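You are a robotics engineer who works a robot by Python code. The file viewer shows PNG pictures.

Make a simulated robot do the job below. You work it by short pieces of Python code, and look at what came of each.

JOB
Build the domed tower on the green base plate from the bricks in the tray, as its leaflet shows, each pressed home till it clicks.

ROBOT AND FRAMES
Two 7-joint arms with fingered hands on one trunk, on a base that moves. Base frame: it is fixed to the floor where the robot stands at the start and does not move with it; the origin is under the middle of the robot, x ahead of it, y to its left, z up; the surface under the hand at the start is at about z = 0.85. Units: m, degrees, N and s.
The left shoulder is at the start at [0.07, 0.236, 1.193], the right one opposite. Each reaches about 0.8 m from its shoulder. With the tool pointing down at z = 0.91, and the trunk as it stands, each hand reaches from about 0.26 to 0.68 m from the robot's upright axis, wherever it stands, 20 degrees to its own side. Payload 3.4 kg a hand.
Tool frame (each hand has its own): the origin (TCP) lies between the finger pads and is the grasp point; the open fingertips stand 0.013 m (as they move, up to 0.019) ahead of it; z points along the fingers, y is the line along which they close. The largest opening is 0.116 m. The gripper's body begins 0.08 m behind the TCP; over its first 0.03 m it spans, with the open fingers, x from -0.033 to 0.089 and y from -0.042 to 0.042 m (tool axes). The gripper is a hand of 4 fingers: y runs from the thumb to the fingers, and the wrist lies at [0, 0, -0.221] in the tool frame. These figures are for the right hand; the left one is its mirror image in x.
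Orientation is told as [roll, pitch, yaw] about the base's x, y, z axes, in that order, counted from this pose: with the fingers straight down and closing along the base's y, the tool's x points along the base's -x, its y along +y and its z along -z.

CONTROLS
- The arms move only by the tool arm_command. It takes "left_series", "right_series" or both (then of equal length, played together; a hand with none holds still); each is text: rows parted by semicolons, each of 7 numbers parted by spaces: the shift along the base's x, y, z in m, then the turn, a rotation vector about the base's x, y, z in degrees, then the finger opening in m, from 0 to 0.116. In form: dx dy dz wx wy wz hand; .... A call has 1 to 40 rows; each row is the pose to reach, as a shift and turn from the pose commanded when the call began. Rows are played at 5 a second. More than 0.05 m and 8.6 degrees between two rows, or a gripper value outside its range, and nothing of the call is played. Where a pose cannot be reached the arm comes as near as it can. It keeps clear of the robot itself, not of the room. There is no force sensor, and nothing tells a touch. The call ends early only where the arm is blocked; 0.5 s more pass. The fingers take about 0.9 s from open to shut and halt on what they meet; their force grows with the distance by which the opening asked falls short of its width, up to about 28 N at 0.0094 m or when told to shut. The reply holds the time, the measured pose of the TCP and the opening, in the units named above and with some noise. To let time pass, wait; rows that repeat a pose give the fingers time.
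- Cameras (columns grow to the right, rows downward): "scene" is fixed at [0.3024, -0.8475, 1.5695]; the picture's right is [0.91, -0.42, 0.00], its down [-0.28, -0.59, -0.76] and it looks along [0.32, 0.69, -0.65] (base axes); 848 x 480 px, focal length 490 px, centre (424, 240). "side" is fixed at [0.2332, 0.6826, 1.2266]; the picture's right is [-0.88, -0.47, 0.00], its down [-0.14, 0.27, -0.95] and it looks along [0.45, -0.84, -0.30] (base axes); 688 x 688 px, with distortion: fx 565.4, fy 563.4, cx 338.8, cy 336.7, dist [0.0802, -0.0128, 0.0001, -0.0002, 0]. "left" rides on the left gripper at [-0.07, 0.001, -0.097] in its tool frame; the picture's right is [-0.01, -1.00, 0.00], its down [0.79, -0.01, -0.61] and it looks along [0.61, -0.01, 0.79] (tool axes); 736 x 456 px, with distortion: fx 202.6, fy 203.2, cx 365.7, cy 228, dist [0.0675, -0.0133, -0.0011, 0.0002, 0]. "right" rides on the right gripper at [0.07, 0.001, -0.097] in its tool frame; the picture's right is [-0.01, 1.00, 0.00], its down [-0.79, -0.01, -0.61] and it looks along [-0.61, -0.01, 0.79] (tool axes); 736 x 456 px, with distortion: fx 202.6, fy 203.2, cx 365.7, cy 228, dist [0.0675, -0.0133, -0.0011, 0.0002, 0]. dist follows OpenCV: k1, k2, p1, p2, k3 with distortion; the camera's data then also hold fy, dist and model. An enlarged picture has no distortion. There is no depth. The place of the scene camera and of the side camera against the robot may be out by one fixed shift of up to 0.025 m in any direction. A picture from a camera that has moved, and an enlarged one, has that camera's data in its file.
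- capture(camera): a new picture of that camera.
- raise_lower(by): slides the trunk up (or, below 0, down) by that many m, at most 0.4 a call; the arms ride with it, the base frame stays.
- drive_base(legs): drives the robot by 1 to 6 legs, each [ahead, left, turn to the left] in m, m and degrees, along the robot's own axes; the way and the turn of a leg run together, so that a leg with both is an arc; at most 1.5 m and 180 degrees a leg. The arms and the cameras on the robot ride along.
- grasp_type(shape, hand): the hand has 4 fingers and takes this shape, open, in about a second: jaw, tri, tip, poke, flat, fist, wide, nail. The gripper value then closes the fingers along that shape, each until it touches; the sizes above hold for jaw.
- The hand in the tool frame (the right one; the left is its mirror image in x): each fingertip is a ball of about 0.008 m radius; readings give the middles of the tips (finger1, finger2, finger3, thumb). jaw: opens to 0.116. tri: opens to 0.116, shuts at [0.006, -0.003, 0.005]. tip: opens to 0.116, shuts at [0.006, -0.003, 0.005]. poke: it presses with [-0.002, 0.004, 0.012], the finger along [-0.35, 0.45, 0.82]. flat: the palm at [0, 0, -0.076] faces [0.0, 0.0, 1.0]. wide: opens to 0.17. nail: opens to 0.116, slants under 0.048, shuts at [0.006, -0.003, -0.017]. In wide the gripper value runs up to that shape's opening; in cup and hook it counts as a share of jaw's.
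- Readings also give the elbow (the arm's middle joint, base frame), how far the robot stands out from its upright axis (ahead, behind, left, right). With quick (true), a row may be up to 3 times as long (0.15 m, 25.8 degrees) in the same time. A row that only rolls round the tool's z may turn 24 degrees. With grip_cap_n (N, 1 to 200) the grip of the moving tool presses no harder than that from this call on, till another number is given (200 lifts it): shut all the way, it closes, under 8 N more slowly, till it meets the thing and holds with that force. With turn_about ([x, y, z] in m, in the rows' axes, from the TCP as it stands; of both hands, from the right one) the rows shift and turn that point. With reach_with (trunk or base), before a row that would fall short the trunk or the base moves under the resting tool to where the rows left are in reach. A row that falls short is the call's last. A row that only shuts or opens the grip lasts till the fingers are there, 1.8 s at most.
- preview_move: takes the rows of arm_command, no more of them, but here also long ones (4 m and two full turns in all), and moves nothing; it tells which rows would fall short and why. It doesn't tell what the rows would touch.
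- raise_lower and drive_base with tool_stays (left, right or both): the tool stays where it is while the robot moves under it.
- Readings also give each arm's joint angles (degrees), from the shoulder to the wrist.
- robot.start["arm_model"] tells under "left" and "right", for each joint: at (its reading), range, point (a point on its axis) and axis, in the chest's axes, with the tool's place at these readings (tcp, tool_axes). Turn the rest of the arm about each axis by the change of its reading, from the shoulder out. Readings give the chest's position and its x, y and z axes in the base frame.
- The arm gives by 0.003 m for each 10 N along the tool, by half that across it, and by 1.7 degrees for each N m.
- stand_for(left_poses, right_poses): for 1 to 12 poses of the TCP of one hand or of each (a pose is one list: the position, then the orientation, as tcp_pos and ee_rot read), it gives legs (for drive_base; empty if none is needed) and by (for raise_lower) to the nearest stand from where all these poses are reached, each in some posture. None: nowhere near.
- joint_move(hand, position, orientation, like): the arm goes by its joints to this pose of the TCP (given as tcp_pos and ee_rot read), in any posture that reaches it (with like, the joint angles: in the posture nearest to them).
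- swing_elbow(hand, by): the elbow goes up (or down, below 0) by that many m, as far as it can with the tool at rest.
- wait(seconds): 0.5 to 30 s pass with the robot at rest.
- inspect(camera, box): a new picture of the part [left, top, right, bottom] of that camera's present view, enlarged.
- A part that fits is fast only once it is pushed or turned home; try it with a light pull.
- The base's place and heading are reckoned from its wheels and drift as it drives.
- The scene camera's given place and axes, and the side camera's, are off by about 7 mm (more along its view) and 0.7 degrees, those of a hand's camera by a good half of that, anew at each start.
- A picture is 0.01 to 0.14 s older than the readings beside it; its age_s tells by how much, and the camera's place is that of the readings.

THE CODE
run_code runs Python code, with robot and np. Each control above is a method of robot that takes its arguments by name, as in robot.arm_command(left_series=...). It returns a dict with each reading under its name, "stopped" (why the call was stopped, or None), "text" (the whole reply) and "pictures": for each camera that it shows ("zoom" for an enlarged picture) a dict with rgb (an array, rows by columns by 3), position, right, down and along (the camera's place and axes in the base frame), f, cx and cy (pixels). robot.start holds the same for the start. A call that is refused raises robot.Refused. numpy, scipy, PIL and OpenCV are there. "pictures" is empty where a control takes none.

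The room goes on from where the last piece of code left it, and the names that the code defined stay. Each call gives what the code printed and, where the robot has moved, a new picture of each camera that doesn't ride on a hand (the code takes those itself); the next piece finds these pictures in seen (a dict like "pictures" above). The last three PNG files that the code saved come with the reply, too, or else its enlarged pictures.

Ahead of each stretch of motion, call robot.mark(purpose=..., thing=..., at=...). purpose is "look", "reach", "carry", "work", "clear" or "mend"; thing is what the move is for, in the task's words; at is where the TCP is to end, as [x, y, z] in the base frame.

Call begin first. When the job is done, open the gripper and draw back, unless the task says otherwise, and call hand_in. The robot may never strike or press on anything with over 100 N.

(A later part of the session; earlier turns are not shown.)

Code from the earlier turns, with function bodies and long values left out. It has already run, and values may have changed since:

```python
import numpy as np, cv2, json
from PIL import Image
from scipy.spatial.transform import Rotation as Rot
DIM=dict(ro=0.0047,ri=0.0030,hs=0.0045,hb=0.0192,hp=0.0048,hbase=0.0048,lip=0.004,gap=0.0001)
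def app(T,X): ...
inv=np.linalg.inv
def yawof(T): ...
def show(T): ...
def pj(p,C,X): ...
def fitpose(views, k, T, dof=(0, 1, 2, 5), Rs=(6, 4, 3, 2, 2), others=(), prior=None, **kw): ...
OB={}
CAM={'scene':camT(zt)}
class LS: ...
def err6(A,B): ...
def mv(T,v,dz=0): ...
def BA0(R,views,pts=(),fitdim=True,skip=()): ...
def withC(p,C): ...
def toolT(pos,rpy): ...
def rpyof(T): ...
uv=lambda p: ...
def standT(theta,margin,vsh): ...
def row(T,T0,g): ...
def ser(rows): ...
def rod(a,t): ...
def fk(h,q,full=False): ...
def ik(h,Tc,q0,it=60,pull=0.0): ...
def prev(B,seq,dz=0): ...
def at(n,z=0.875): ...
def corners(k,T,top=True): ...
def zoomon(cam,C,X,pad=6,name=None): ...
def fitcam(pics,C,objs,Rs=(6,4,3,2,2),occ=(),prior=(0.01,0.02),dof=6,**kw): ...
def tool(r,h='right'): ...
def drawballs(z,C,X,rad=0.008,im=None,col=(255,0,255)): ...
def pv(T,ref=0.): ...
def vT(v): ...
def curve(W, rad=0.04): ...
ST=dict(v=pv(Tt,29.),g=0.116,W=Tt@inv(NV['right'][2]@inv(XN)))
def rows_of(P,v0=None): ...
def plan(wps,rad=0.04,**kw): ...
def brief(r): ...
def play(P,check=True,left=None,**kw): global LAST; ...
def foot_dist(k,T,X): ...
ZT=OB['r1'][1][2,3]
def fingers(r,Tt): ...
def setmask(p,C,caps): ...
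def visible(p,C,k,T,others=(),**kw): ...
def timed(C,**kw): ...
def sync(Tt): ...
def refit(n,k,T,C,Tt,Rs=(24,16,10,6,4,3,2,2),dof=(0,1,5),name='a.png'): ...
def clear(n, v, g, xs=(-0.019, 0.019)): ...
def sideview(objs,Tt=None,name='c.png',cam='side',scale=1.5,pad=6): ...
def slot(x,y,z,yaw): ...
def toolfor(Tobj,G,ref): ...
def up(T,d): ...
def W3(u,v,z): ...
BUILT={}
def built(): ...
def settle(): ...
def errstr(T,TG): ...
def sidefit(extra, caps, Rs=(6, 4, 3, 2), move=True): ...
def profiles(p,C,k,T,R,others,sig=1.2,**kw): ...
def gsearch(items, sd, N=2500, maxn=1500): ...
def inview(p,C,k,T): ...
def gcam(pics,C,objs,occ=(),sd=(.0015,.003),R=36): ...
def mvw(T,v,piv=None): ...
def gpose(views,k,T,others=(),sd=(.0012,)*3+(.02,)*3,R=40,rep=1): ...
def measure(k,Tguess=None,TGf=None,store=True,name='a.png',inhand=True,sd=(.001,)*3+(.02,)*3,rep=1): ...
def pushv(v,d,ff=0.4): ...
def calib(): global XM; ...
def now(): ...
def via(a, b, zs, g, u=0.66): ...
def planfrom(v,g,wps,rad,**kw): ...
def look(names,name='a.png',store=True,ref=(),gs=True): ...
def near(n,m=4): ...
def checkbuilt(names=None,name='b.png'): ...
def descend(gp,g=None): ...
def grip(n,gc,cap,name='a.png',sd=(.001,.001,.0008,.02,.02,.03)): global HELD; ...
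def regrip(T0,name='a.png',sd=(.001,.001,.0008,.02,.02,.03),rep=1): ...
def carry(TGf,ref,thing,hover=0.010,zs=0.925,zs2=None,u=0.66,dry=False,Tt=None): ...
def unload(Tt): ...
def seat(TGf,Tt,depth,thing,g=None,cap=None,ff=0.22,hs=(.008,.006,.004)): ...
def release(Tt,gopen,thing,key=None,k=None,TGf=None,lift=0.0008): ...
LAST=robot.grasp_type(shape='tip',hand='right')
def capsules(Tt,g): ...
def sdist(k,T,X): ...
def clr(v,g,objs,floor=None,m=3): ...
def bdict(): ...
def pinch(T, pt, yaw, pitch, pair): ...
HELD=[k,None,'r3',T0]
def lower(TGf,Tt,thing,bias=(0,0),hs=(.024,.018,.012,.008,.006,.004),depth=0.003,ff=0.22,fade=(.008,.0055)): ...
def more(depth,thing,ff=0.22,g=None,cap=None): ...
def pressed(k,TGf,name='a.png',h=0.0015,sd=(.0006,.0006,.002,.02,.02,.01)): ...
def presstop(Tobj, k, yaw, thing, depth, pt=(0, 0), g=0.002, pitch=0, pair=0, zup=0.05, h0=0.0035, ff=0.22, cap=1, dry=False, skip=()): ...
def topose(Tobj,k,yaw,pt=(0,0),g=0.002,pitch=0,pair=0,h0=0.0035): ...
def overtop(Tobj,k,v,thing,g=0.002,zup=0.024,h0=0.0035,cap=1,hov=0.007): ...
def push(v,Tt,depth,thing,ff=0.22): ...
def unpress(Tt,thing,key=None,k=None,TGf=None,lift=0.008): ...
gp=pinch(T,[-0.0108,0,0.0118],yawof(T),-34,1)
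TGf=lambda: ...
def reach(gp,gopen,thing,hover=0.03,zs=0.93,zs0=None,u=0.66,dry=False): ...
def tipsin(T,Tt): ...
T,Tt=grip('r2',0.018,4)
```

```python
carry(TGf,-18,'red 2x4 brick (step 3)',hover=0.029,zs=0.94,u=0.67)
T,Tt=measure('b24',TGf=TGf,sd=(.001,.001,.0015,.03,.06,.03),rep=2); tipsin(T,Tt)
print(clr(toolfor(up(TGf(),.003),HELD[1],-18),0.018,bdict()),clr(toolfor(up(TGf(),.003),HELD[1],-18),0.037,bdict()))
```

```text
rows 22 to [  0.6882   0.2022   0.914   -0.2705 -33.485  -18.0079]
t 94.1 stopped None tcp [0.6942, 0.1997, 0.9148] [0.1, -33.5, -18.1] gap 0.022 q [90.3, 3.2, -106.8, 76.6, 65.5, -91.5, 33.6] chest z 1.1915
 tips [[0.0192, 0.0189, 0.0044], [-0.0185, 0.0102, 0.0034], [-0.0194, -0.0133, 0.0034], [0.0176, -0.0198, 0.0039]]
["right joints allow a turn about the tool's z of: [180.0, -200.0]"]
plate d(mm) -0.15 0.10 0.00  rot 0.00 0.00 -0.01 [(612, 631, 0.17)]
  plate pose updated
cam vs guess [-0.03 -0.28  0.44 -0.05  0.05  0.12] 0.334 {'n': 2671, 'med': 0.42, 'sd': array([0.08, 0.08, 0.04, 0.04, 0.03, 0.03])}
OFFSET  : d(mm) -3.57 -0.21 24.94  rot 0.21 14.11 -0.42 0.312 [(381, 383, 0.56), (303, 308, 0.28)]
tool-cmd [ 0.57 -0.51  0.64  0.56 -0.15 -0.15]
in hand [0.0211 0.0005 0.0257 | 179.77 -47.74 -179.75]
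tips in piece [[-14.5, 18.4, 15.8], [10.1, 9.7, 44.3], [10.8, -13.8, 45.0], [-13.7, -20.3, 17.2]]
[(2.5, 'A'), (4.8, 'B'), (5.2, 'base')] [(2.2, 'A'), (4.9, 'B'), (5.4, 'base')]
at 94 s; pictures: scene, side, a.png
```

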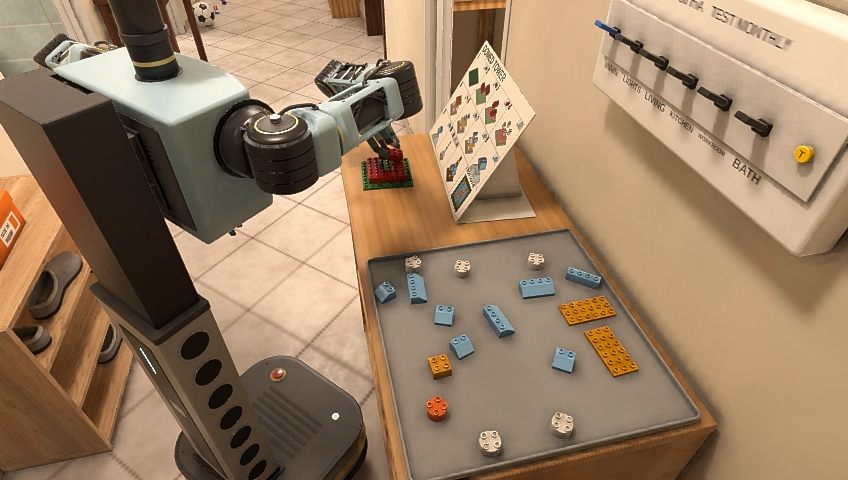

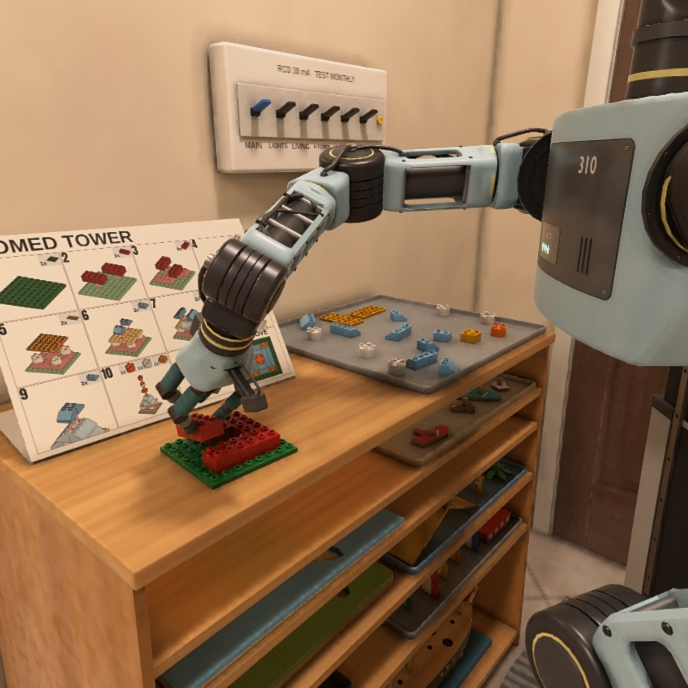

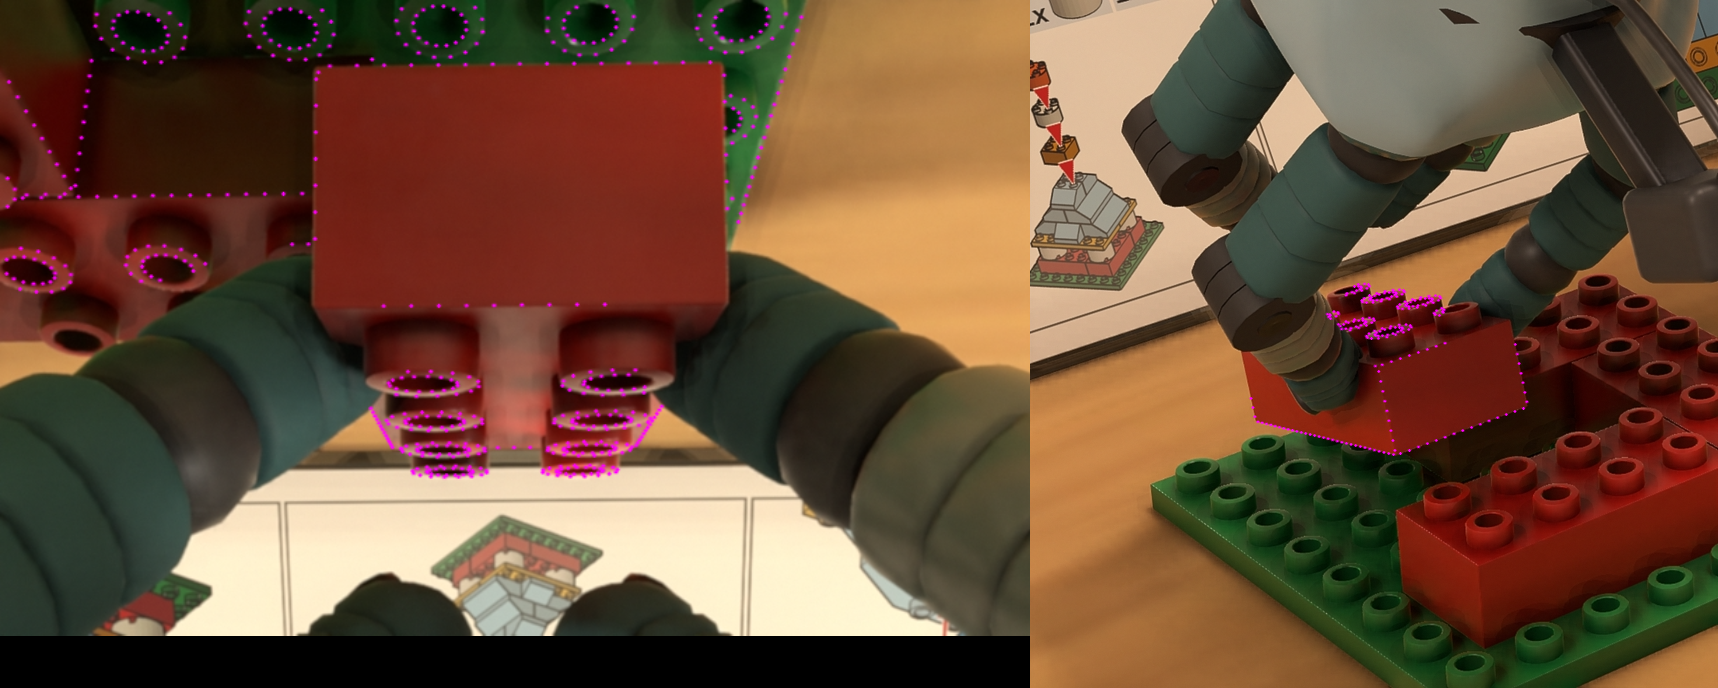

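```python
sync(Tt); G=HELD[1]; g=ST['g']; TG=TGf(); Rb=OB['base'][1][:3,:3]
E=np.degrees(Rot.from_matrix(T[:3,:3]@TG[:3,:3].T).as_rotvec()); P=[]
for s,h,b in [(.55,.025,(-0.8,1.2)),(.15,.023,(1.2,1.3)),(0,.019,(1.6,1.3)),(0,.014,(1.6,1.3)),(0,.0095,(1.4,1.1))]:
    N=mvw(up(TG,h),np.r_[Rb@np.r_[np.array(b)*1e-3,0],np.radians(E)*s]); P.append(np.r_[toolfor(N,G,-18),g])
P=np.array(P); print(P,[clr(p[:6],.022,bdict())[0] for p in P])
robot.mark(purpose='carry',thing='red 2x4 brick (step 3)',at=list(toolfor(TG,G,-18)[:3])); play(P)
T,Tt=measure('b24',TGf=TGf,sd=(.001,.001,.001,.02,.04,.02),store=False); tipsin(T,Tt)
```

```text
[[  0.6884   0.2033   0.9149   0.2155 -39.9828 -17.92     0.018 ]
 [  0.6872   0.2038   0.9127   0.1111 -45.6273 -17.6792   0.018 ]
 [  0.6865   0.2041   0.9086   0.06   -47.7439 -17.5784   0.018 ]
 [  0.6865   0.2041   0.9036   0.06   -47.7439 -17.5784   0.018 ]
 [  0.6862   0.204    0.8991   0.06   -47.7439 -17.5784   0.018 ]] [(16.1, 'B'), (13.5, 'B'), (10.4, 'B'), (7.5, 'B'), (4.4, 'B')]
t 95.9 stopped None tcp [0.6917, 0.2018, 0.8984] [-0.4, -47.8, -17.6] gap 0.022 q [87.9, -5.1, -114.4, 72.7, 57.3, -96.2, 40.0] chest z 1.1915
 tips [[0.0192, 0.0189, 0.0044], [-0.0185, 0.0102, 0.0034], [-0.0194, -0.0133, 0.0034], [0.0176, -0.0198, 0.0039]]
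["right joints allow a turn about the tool's z of: [170.0, -210.0]"]
plate d(mm) -0.01 -0.00 0.00  rot 0.00 0.00 0.01 [(439, 471, 0.17)]
cam vs guess [-0.01 -0.34  1.2  -0.17  0.03  0.05] 0.29 {'n': 1980, 'med': 0.59, 'sd': array([0.05, 0.04, 0.03, 0.03, 0.03, 0.02])}
OFFSET  : d(mm) 2.17 0.48 9.20  rot -0.25 0.19 0.00 0.33 [(330, 331, 0.53), (121, 122, 0.22)]
tool-cmd [ 0.46 -0.55 -0.15 -0.38 -0.12  0.06]
in hand [0.0212 0.0004 0.0259 | -179.99 -48.06 179.92]
tips in piece [[-14.6, 18.5, 15.8], [9.8, 9.8, 44.5], [10.4, -13.7, 45.2], [-13.9, -20.2, 17.3]]
at 96 s; pictures: scene, side, a.png
```

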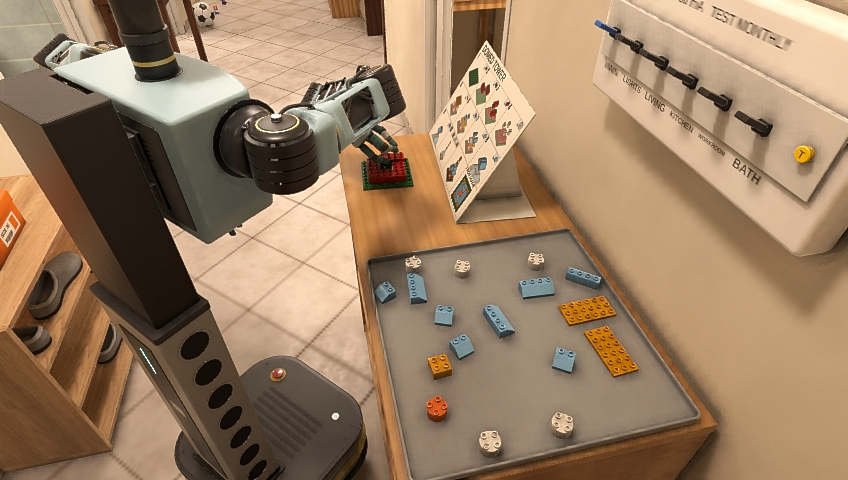

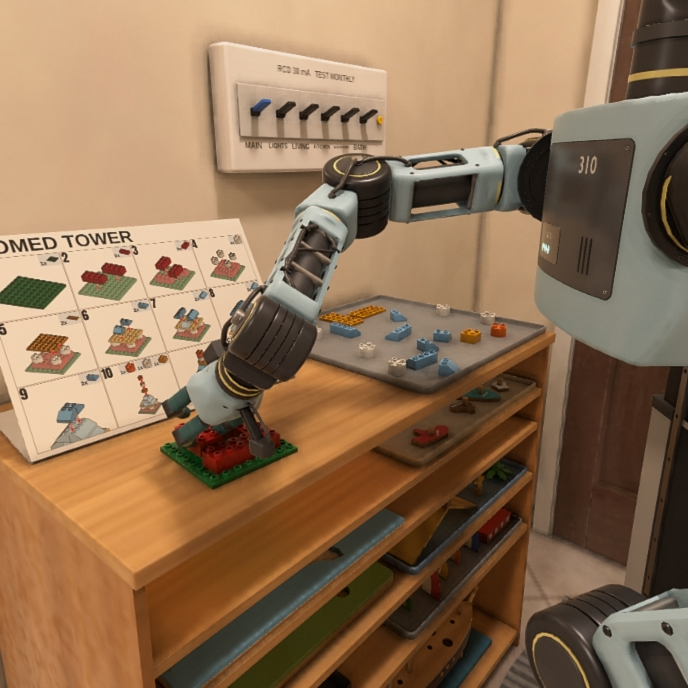

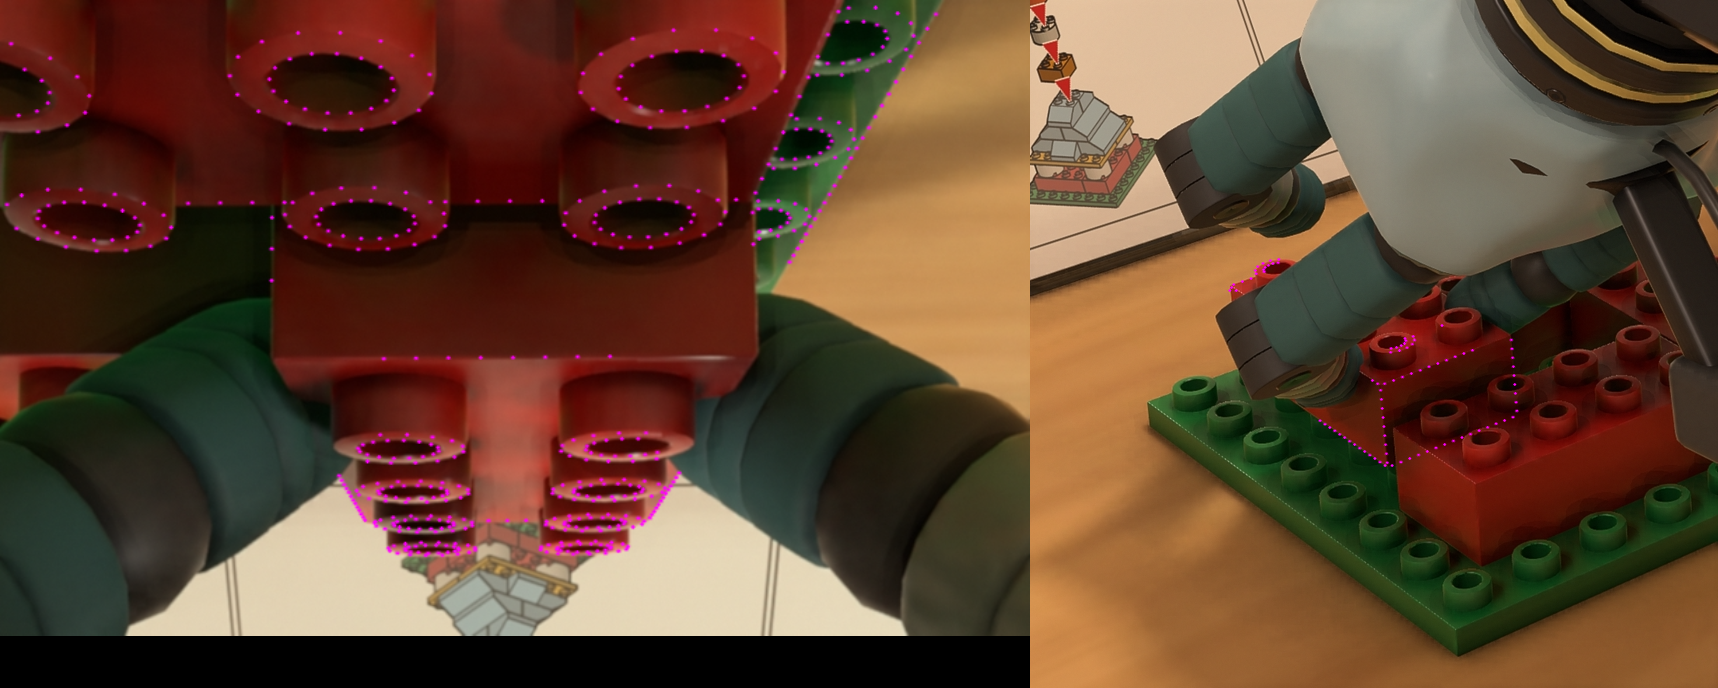

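```python
lower(TGf,Tt,'red 2x4 brick (step 3)',hs=(.0075,.006,.005,.004),depth=0.003,ff=0.3)
T,Tt=pressed('b24',TGf,h=0.0035)
```

```text
t 97.3 stopped None tcp [0.6902, 0.2027, 0.8932] [0.2, -47.8, -18.2] gap 0.0228 q [87.0, -5.4, -114.8, 72.3, 56.6, -95.7, 40.7] chest z 1.191
 tips [[0.0192, 0.0189, 0.0044], [-0.0185, 0.0102, 0.0034], [-0.0194, -0.0133, 0.0034], [0.0176, -0.0198, 0.0039]]
["right joints allow a turn about the tool's z of: [170.0, -210.0]"]
plate d(mm) 0.30 0.38 0.00  rot 0.00 0.00 -0.13 [(403, 454, 0.17)]
  plate pose updated
cam vs guess [ 1.78  0.28  0.44 -0.2   0.08  0.08] 0.178 {'n': 1523, 'med': 0.68, 'sd': array([0.06, 0.05, 0.03, 0.04, 0.04, 0.02])}
OFFSET  : d(mm) 0.07 -0.01 3.69  rot -0.03 -0.36 0.07 0.293 [(324, 328, 0.58), (101, 102, 0.13)]
tool-cmd [-0.16 -0.22  1.79  0.3   0.09 -0.15]
in hand [0.0206 0.0003 0.0252 | 179.64 -47.60 -179.88]
[[-14.5, 18.6, 15.1], [10.2, 9.8, 43.6], [10.9, -13.7, 44.2], [-13.7, -20.1, 16.5]]
at 97 s; pictures: scene, side, a.png
```

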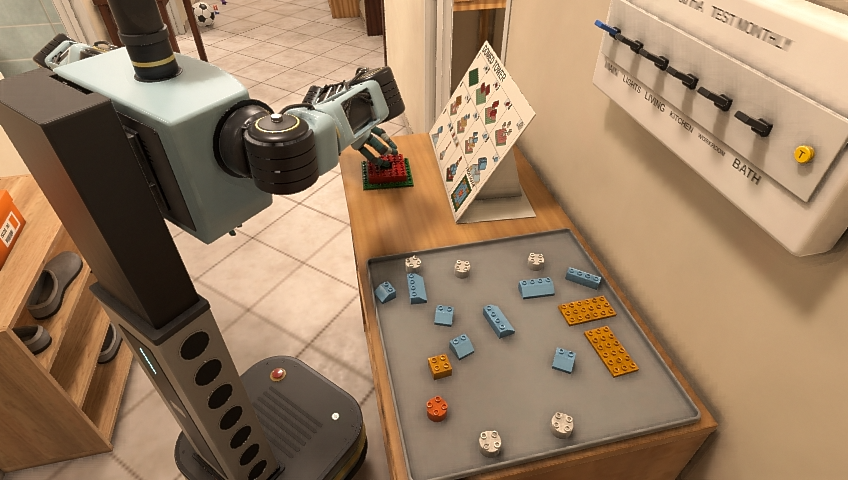

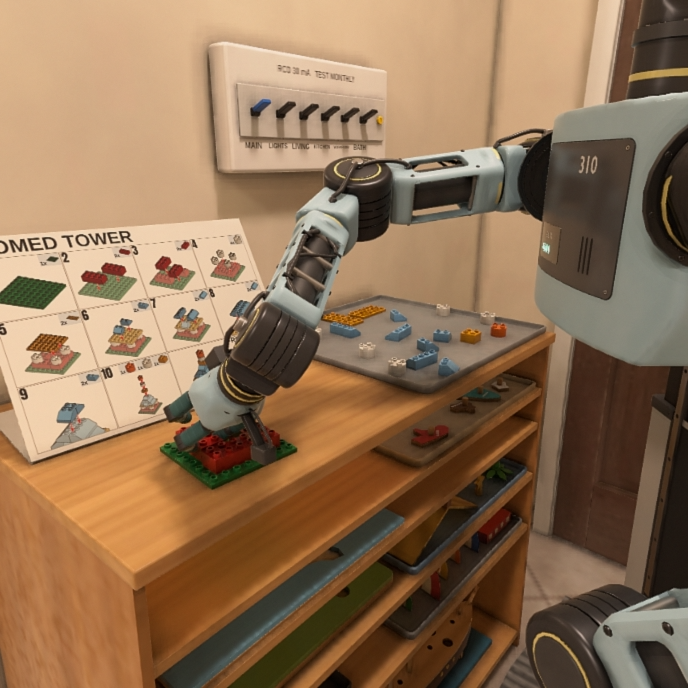

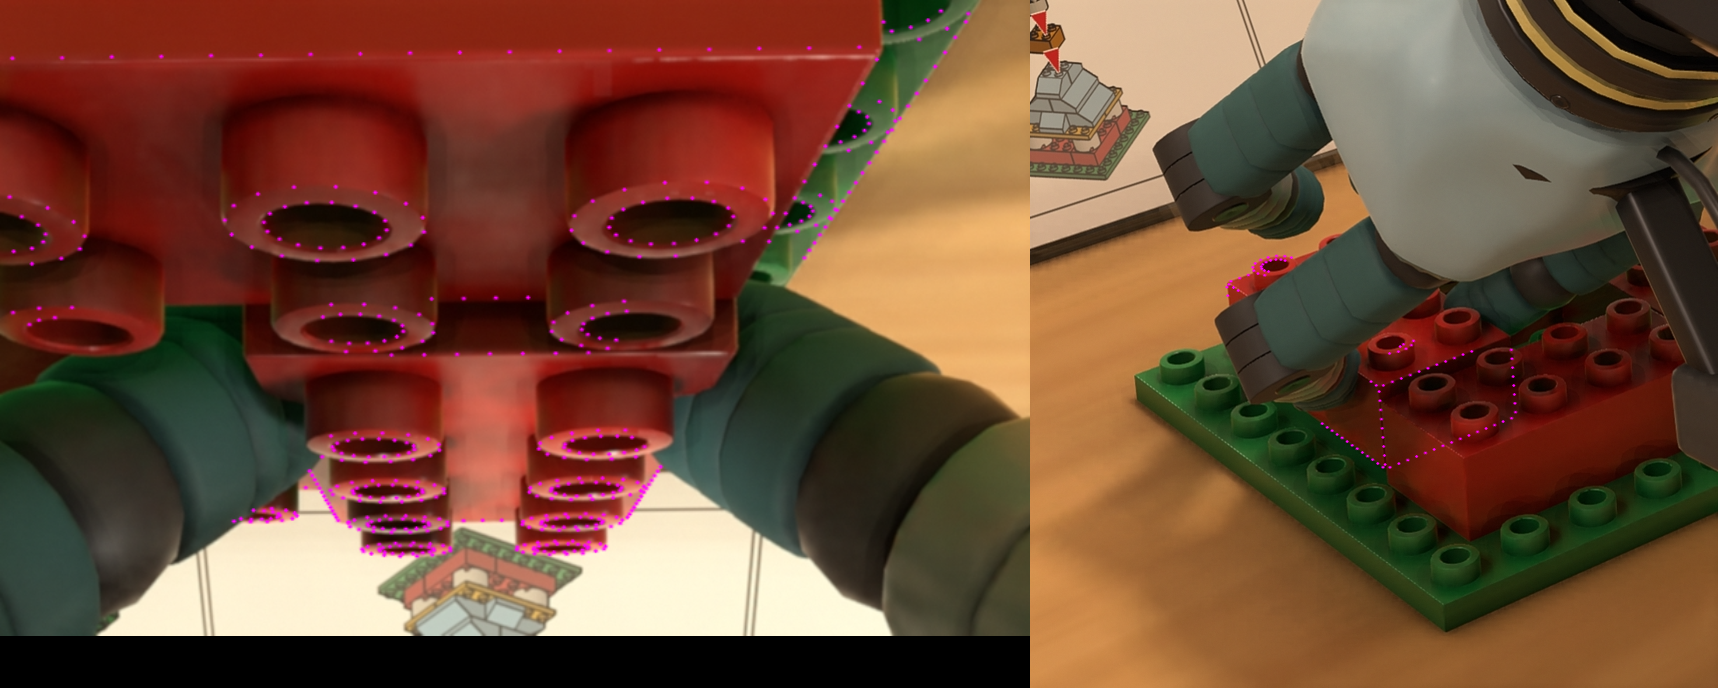

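```python
release(Tt,0.037,'red 2x4 brick (step 3)',lift=0.0005)
v=topose(TGf(),'b24',yawof(TGf()),g=0.006)
overtop(TGf(),'b24',v,'red 2x4 brick (step 3)',g=0.006,zup=0.024)
T,Tt=pressed('b24',TGf,h=0.0038)
```

```text
t 98.9 stopped None tcp [0.6908, 0.2029, 0.8946] [0.2, -47.8, -17.9] gap 0.0374 q [87.2, -5.2, -114.7, 72.7, 56.6, -95.9, 40.8] chest z 1.1904
 tips [[0.0188, 0.0252, 0.0039], [-0.0183, 0.0252, 0.0044], [-0.0188, -0.0263, 0.0039], [0.0185, -0.0263, 0.0038]]
["right joints allow a turn about the tool's z of: [170.0, -210.0]"]
[((2.9, 'it'), np.float64(0.037)), ((9.4, 'it'), np.float64(0.037)), ((12.8, 'it'), np.float64(0.037)), ((6.0, 'it'), np.float64(0.006)), ((6.1, 'it'), np.float64(0.006)), ((5.7, 'it'), np.float64(0.006)), ((5.9, 'it'), np.float64(0.006)), ((6.5, 'it'), np.float64(0.006)), ((7.0, 'it'), np.float64(0.006))]
t 101.3 stopped None tcp [0.6966, 0.2007, 0.9058] [0.0, 0.4, -17.9] gap 0.0076 q [83.0, 12.6, -91.2, 65.4, 85.2, -84.5, 9.7] chest z 1.1917
 tips [[0.019, 0.0099, 0.0039], [-0.0196, 0.0107, 0.0033], [-0.0196, -0.0102, 0.0054], [0.0183, -0.0119, 0.0041]]
["right joints allow a turn about the tool's z of: [160.0, -180.0]"]
plate d(mm) 0.18 0.55 0.00  rot 0.00 0.00 -0.02 [(501, 505, 0.15)]
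  plate pose updated
cam vs guess [ 0.6   0.23 -0.38 -0.05  0.13  0.05] 0.381 {'n': 2022, 'med': 0.54, 'sd': array([0.12, 0.1 , 0.05, 0.04, 0.04, 0.03])}
OFFSET  : d(mm) -0.07 -0.08 3.71  rot -0.41 -0.38 -0.02 0.372 [(263, 263, 0.45), (387, 389, 0.14)]
tool-cmd [0.46 0.05 0.15 0.08 0.32 0.15]
in hand [0.0001 0.0002 0.0444 | 179.51 0.70 -179.81]
[[-18.5, 9.3, 40.9], [20.1, 10.2, 41.0], [20.2, -10.7, 38.7], [-17.7, -12.5, 40.5]]
at 101 s; pictures: scene, side, a.png
```

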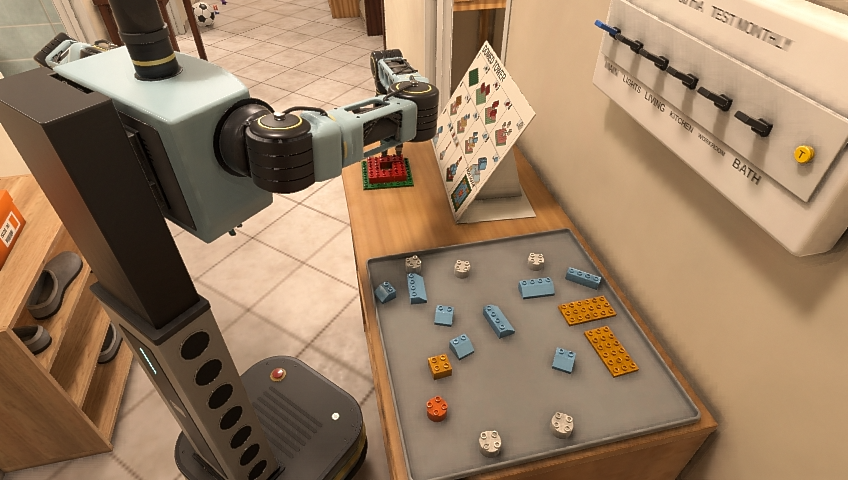

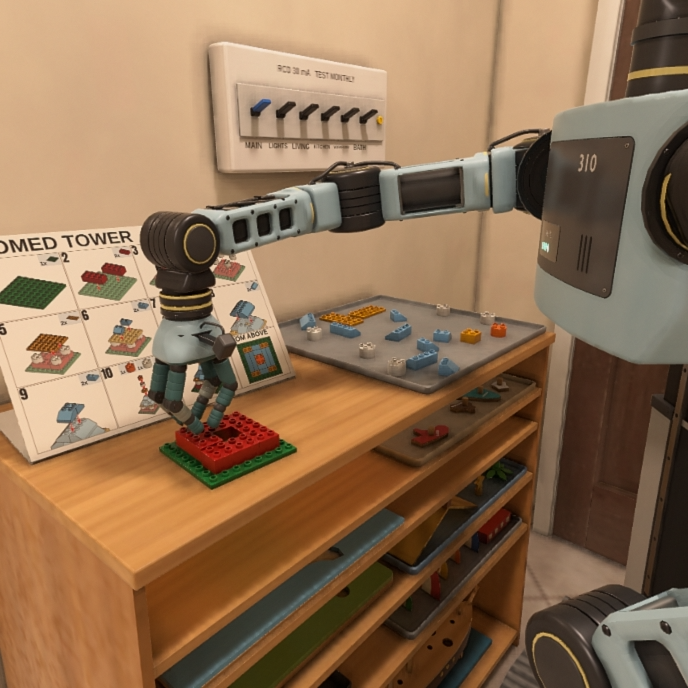

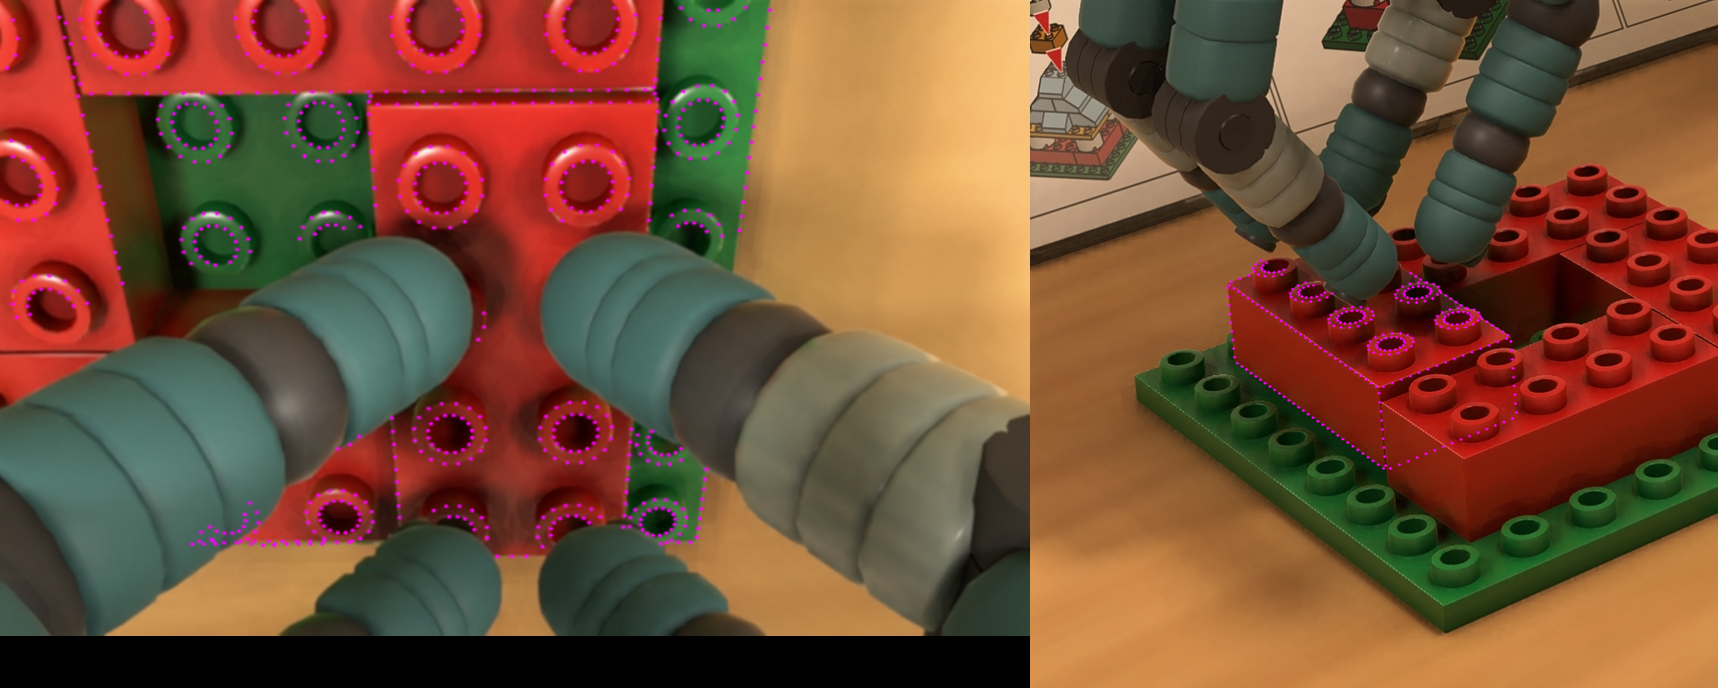

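```python
v=topose(TGf(),'b24',yawof(TGf()),g=0.006)
push(v,Tt,0.0195,'red 2x4 brick (step 3)',ff=0.22)
T,Tt=pressed('b24',TGf,h=0.0005)
for n in ('w1','w2','w3','w4','w5','or','ye'):
    T0=OB[n][1]; print(n,show(T0),[(a,clr(pinch(T0,[0,0,.0108],yawof(T0)+a,0,0),0.034,{m:OB[m] for m in OB if m!=n},m=1)[0]) for a in (0,90)])
```

```text
t 103.5 stopped None tcp [0.6948, 0.2006, 0.8933] [-0.5, -0.2, -18.4] gap 0.0094 q [81.5, 10.3, -92.6, 61.0, 84.8, -83.0, 8.4] chest z 1.1965
 tips [[0.0194, 0.0105, 0.0046], [-0.0192, 0.0109, 0.0042], [-0.0193, -0.01, 0.0045], [0.0188, -0.0115, 0.0028]]
["right joints allow a turn about the tool's z of: [160.0, -180.0]"]
plate d(mm) 0.00 0.08 0.00  rot 0.00 0.00 0.01 [(500, 506, 0.15)]
cam vs guess [-0.14 -0.15  0.55 -0.14  0.06  0.03] 0.378 {'n': 1805, 'med': 0.55, 'sd': array([0.09, 0.1 , 0.05, 0.04, 0.04, 0.03])}
OFFSET  : d(mm) -0.23 0.51 0.78  rot 2.19 0.05 0.02 0.363 [(199, 203, 0.5), (234, 236, 0.3)]
tool-cmd [-4.22 -1.74 13.95 -0.48 -0.22 -0.32]
in hand [0.0000 0.0008 0.0347 | -177.33 -0.26 179.66]
[[-19.4, 11.2, 29.5], [19.2, 11.4, 30.1], [19.1, -9.5, 30.7], [-19.0, -10.7, 32.3]]
w1 [0.5779 -0.1781 0.8555 | 0.00 0.00 0.34] [(0, (-8.3, 'L1')), (90, (-1.2, 'L1'))]
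w2 [0.6618 -0.2326 0.8555 | 0.00 0.00 -37.20] [(0, (46.7, 'L1')), (90, (29.1, 'w1'))]
w3 [0.8088 -0.2796 0.8555 | 0.00 0.00 -34.85] [(0, (7.6, 'L3')), (90, (15.5, 'L4'))]
w4 [0.5207 -0.5693 0.8555 | 0.00 0.00 -17.78] [(0, (29.9, 'or')), (90, (30.6, 'or'))]
w5 [0.6330 -0.5922 0.8555 | 0.00 0.00 -48.06] [(0, (52.4, 'w4')), (90, (42.1, 'w4'))]
or [0.4758 -0.4864 0.8555 | 0.00 0.00 11.03] [(0, (11.2, 'ye')), (90, (19.5, 'ye'))]
ye [0.5157 -0.4188 0.8555 | 0.00 0.00 -8.23] [(0, (4.8, 's3')), (90, (-3.3, 's3'))]
at 103 s; pictures: scene, side, a.png
```

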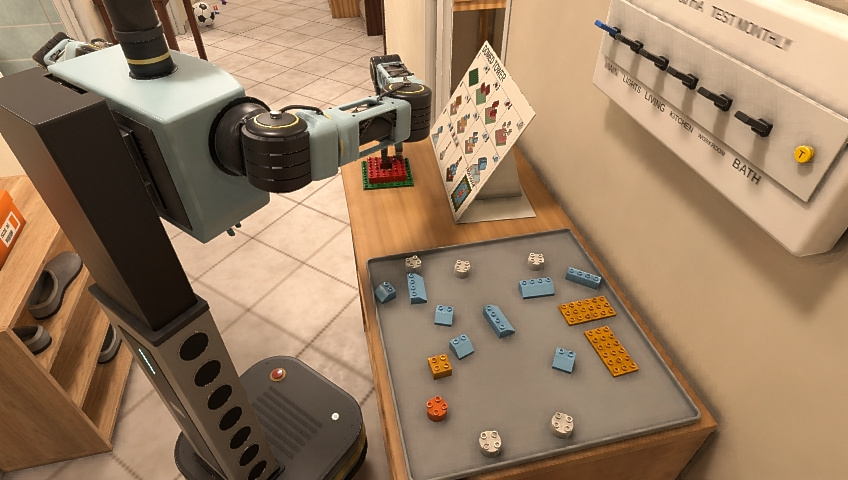

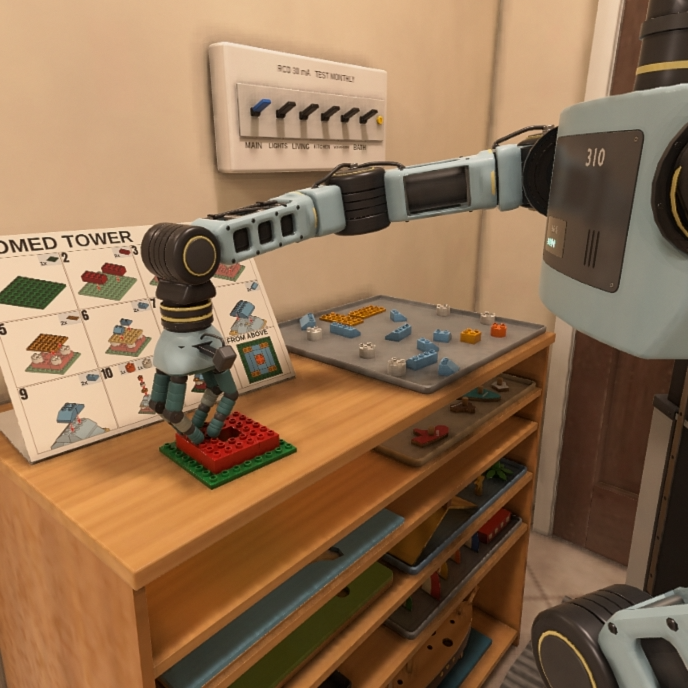

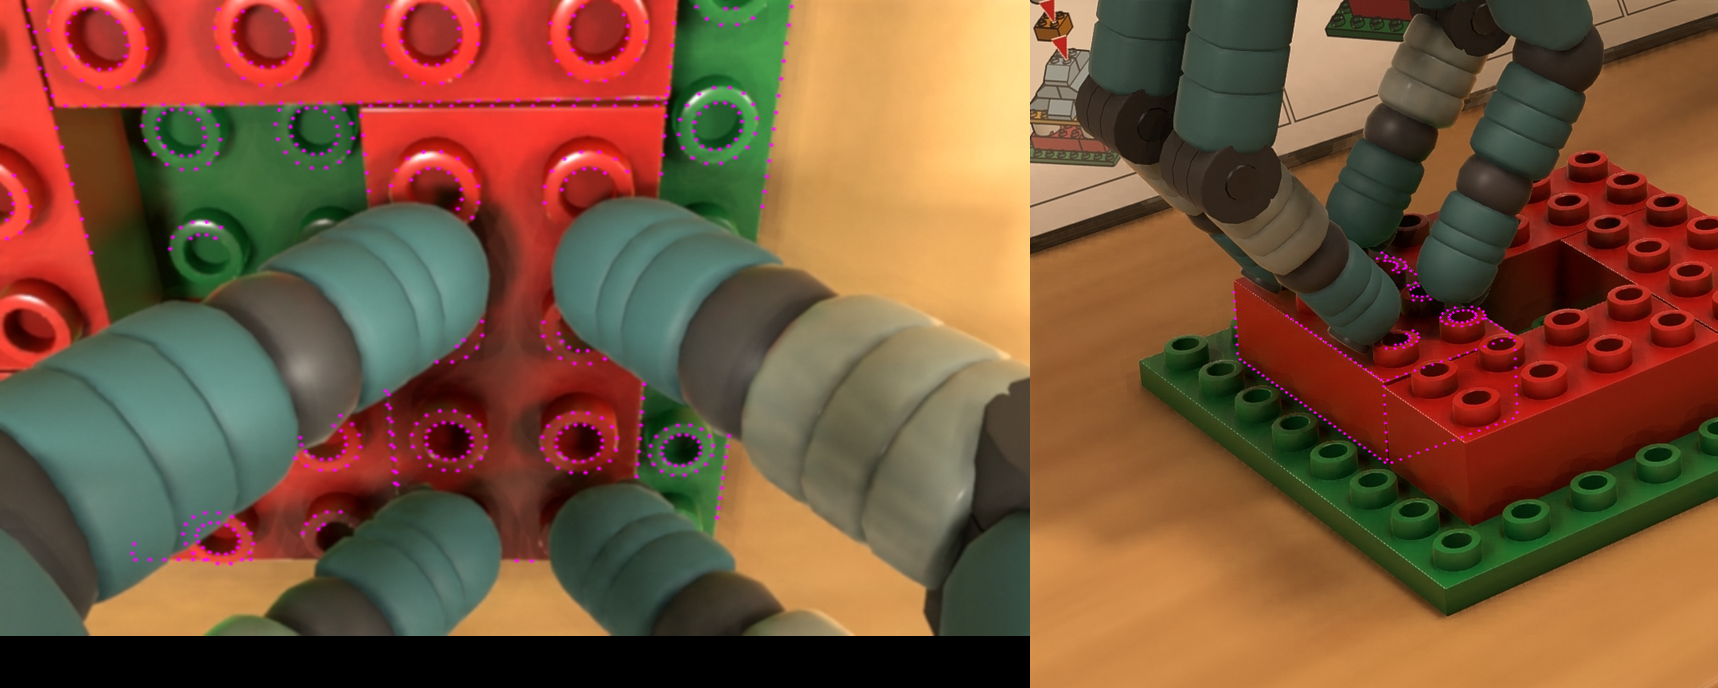

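```python
def lean(d,dxy,drpy,thing,n=2):
    v0=ST['v'].copy(); b=OB['base'][1][:3,:3]@np.r_[np.array(dxy)*1e-3,0]; v1=pushv(v0,d,0.3); v1[:3]+=b; v1[3:]+=drpy
    robot.mark(purpose='work',thing=thing,at=list(ST['vs'][:3])); ST['depth']+=d
    play([np.r_[v0+(v1-v0)*s,ST['g']] for s in np.arange(1,n+1)/n],check=False)
lean(0.004,(0,1.8),(-2,0,0),'red 2x4 brick (step 3)')
T,Tt=pressed('b24',TGf,h=0.0005)
```

```text
t 104.3 stopped None tcp [0.6963, 0.2026, 0.8913] [-2.6, -0.1, -18.5] gap 0.0106 q [81.4, 7.2, -92.6, 55.7, 85.6, -84.9, 6.1] chest z 1.1964
 tips [[0.0194, 0.0105, 0.0046], [-0.0192, 0.0109, 0.0042], [-0.0193, -0.0118, 0.0029], [0.0189, -0.0119, 0.0027]]
["right joints allow a turn about the tool's z of: [160.0, -170.0]"]
plate d(mm) 0.02 0.16 0.00  rot 0.00 0.00 0.01 [(499, 506, 0.16)]
  plate pose updated
cam vs guess [ 0.13  0.18 -0.69  0.01  0.08  0.17] 0.383 {'n': 1840, 'med': 0.53, 'sd': array([0.1 , 0.1 , 0.05, 0.04, 0.04, 0.03])}
OFFSET  : d(mm) -0.33 0.26 0.42  rot 0.45 0.19 -0.09 0.357 [(203, 208, 0.58), (230, 232, 0.36)]
tool-cmd [-5.27 -2.46 17.3  -0.46  0.01 -0.36]
in hand [0.0001 0.0003 0.0344 | -177.09 -0.16 179.72]
[[-19.4, 11.8, 29.2], [19.2, 12.0, 29.7], [19.2, -10.6, 32.1], [-19.0, -10.5, 32.2]]
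at 104 s; pictures: scene, side, a.png
```

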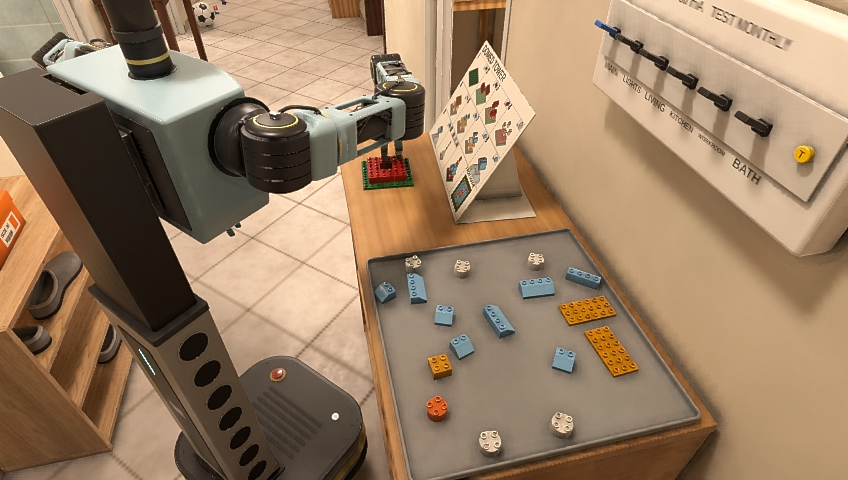

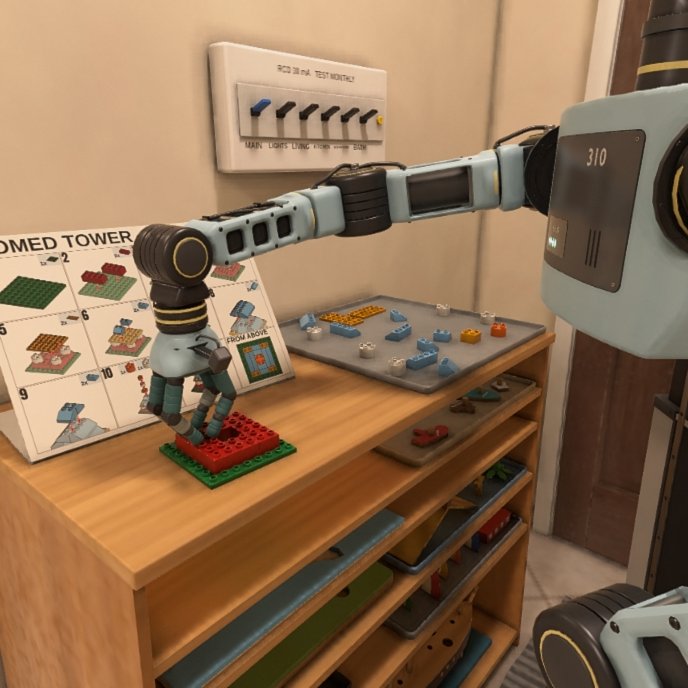

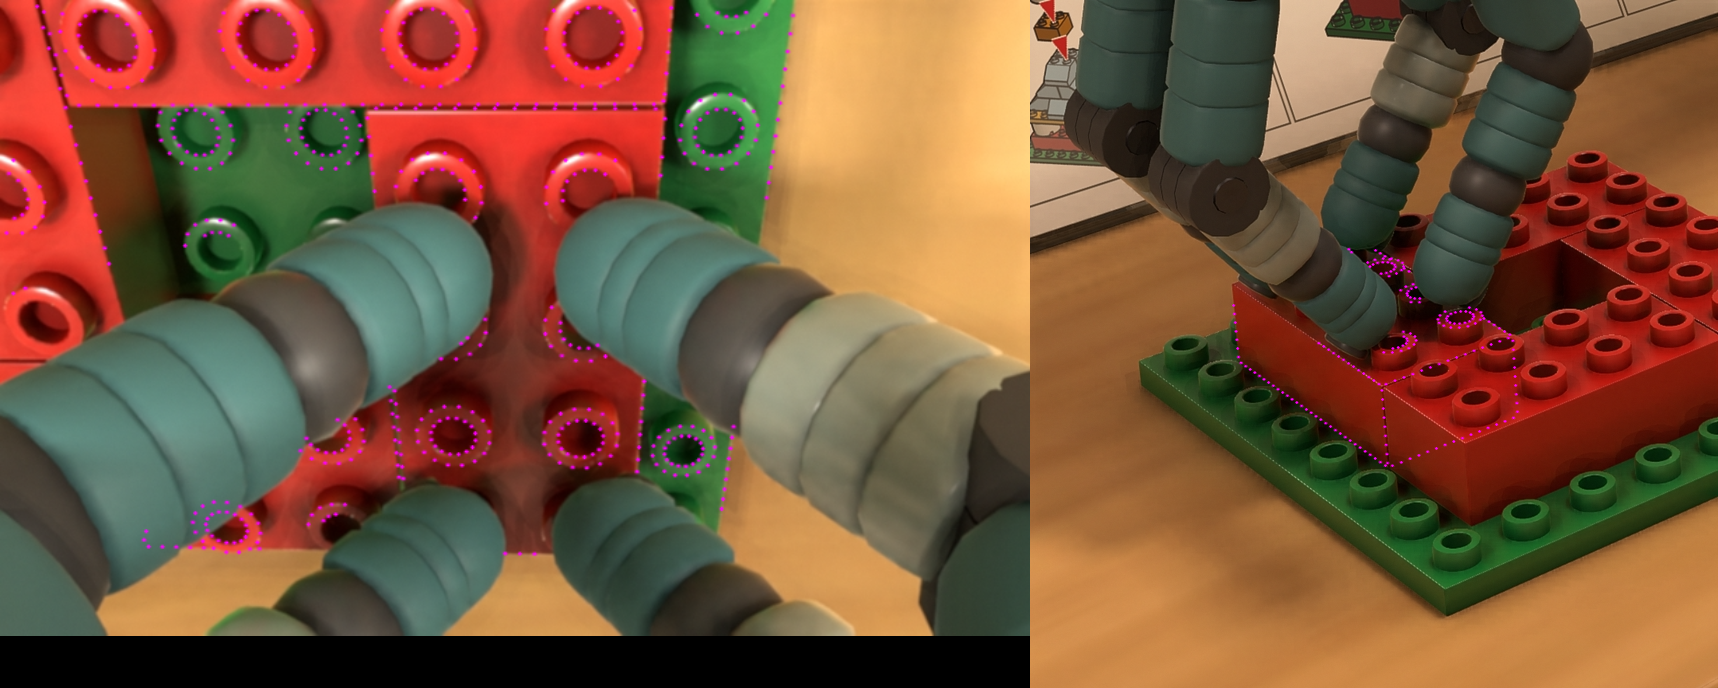

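```python
def closeup(X,name='a.png',cam='side',f=2.2,half=230):
    z=zoomon(cam,CAM[cam],np.atleast_2d(X)); u=pj(z,CAM[cam],np.atleast_2d(X)).mean(0).astype(int); H,W=z['rgb'].shape[:2]
    a=np.clip(u-half,0,[max(0,W-2*half),max(0,H-2*half)]); im=z['rgb'][a[1]:a[1]+2*half,a[0]:a[0]+2*half]
    Image.fromarray(cv2.resize(im,None,fx=f,fy=f,interpolation=cv2.INTER_CUBIC)).save(name); return z
z=closeup(app(OB['base'][1],[0,.048,.015]))
setmask(z,CAM['side'],fingers(LAST,Tt))
for dof in ((2,),(2,3,4)):
    T1,i=fitpose([(z,CAM['side'])],'b24',TGf(),dof=dof,Rs=(3,2,2),others=built(),step=0.0005); print(errstr(T1,TGf()),i)
```

```text
d(mm) 0.00 0.00 0.23  rot 0.00 0.00 0.00 [(343, 348, 0.25)]
d(mm) 0.00 0.00 0.31  rot -0.29 -0.03 0.00 [(370, 375, 0.18)]
at 104 s; pictures: a.png
```

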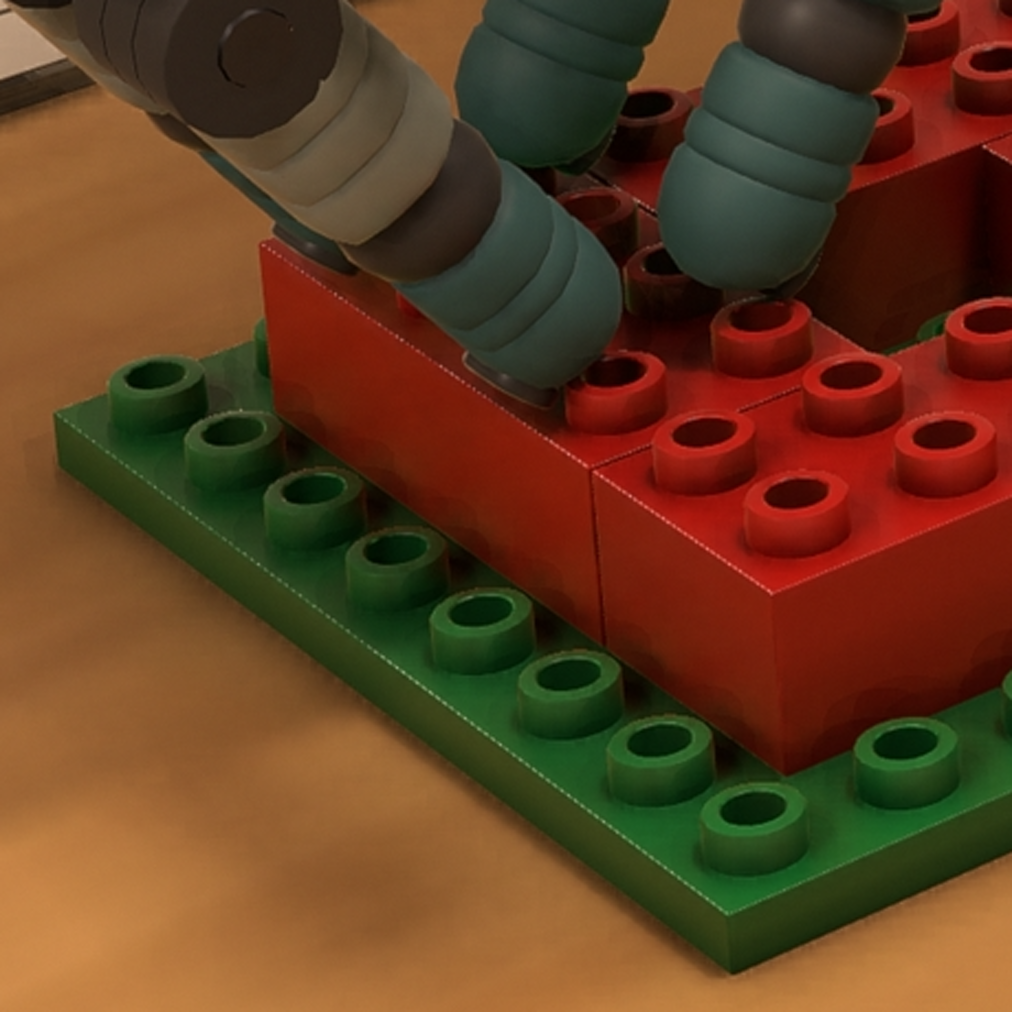

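```python
DIM['hb']=0.0192
unpress(Tt,'','D','b24',TGf)
T=OB['w2'][1]; gp=pinch(T,[0,0,0.0103],yawof(T),0,0); print(clr(gp,0.028,OB,ZT,4))
reach(gp,0.028,'white round brick (step 4)',zs=0.925,hover=0.0005)
Z,C,Cn,Tt=look(near('w2')); tipsin(OB['w2'][1],Tt); checkbuilt()
```

```text
[(1.1, 'floor'), (5.1, 'w2'), (47.3, 'L1'), (53.1, 'L2')]
rows 18 clear (5.1, 'w2')
t 110.1 stopped None tcp [0.6659, -0.2339, 0.872] [0.0, 0.1, -37.1] gap 0.0295 q [80.1, 101.8, -101.6, 126.6, 78.6, -71.8, 2.4] chest z 1.1937
 tips [[0.0192, 0.0217, 0.0049], [-0.0191, 0.0221, 0.0046], [-0.0191, -0.022, 0.0036], [0.018, -0.0214, 0.0026]]
["right joints allow a turn about the tool's z of: [170.0, -170.0]"]
cam vs guess [ 1.41  1.62 -0.32  0.03  0.03  0.08] 0.323 {'n': 381, 'med': 0.51, 'sd': array([0.12, 0.17, 0.12, 0.09, 0.06, 0.02])}
tool-cmd [-1.47  0.9  -0.06 -0.01  0.07  0.18]
tips in piece [[-21.0, 21.5, 10.7], [17.3, 22.0, 10.9], [17.4, -22.1, 11.9], [-19.7, -21.6, 13.0]]
plate d(mm) 0.26 -0.08 -0.14  rot 0.00 0.00 -0.00 [(784, 789, 0.12)]
A height error mm -0.13 0.36 [(454, 455, 0.15)]
B height error mm -0.10 0.4 [(345, 350, 0.15)]
C height error mm -0.13 0.39 [(418, 419, 0.14)]
D height error mm -0.13 0.36 [(390, 392, 0.16)]
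at 110 s; pictures: scene, side, a.png, b.png
```

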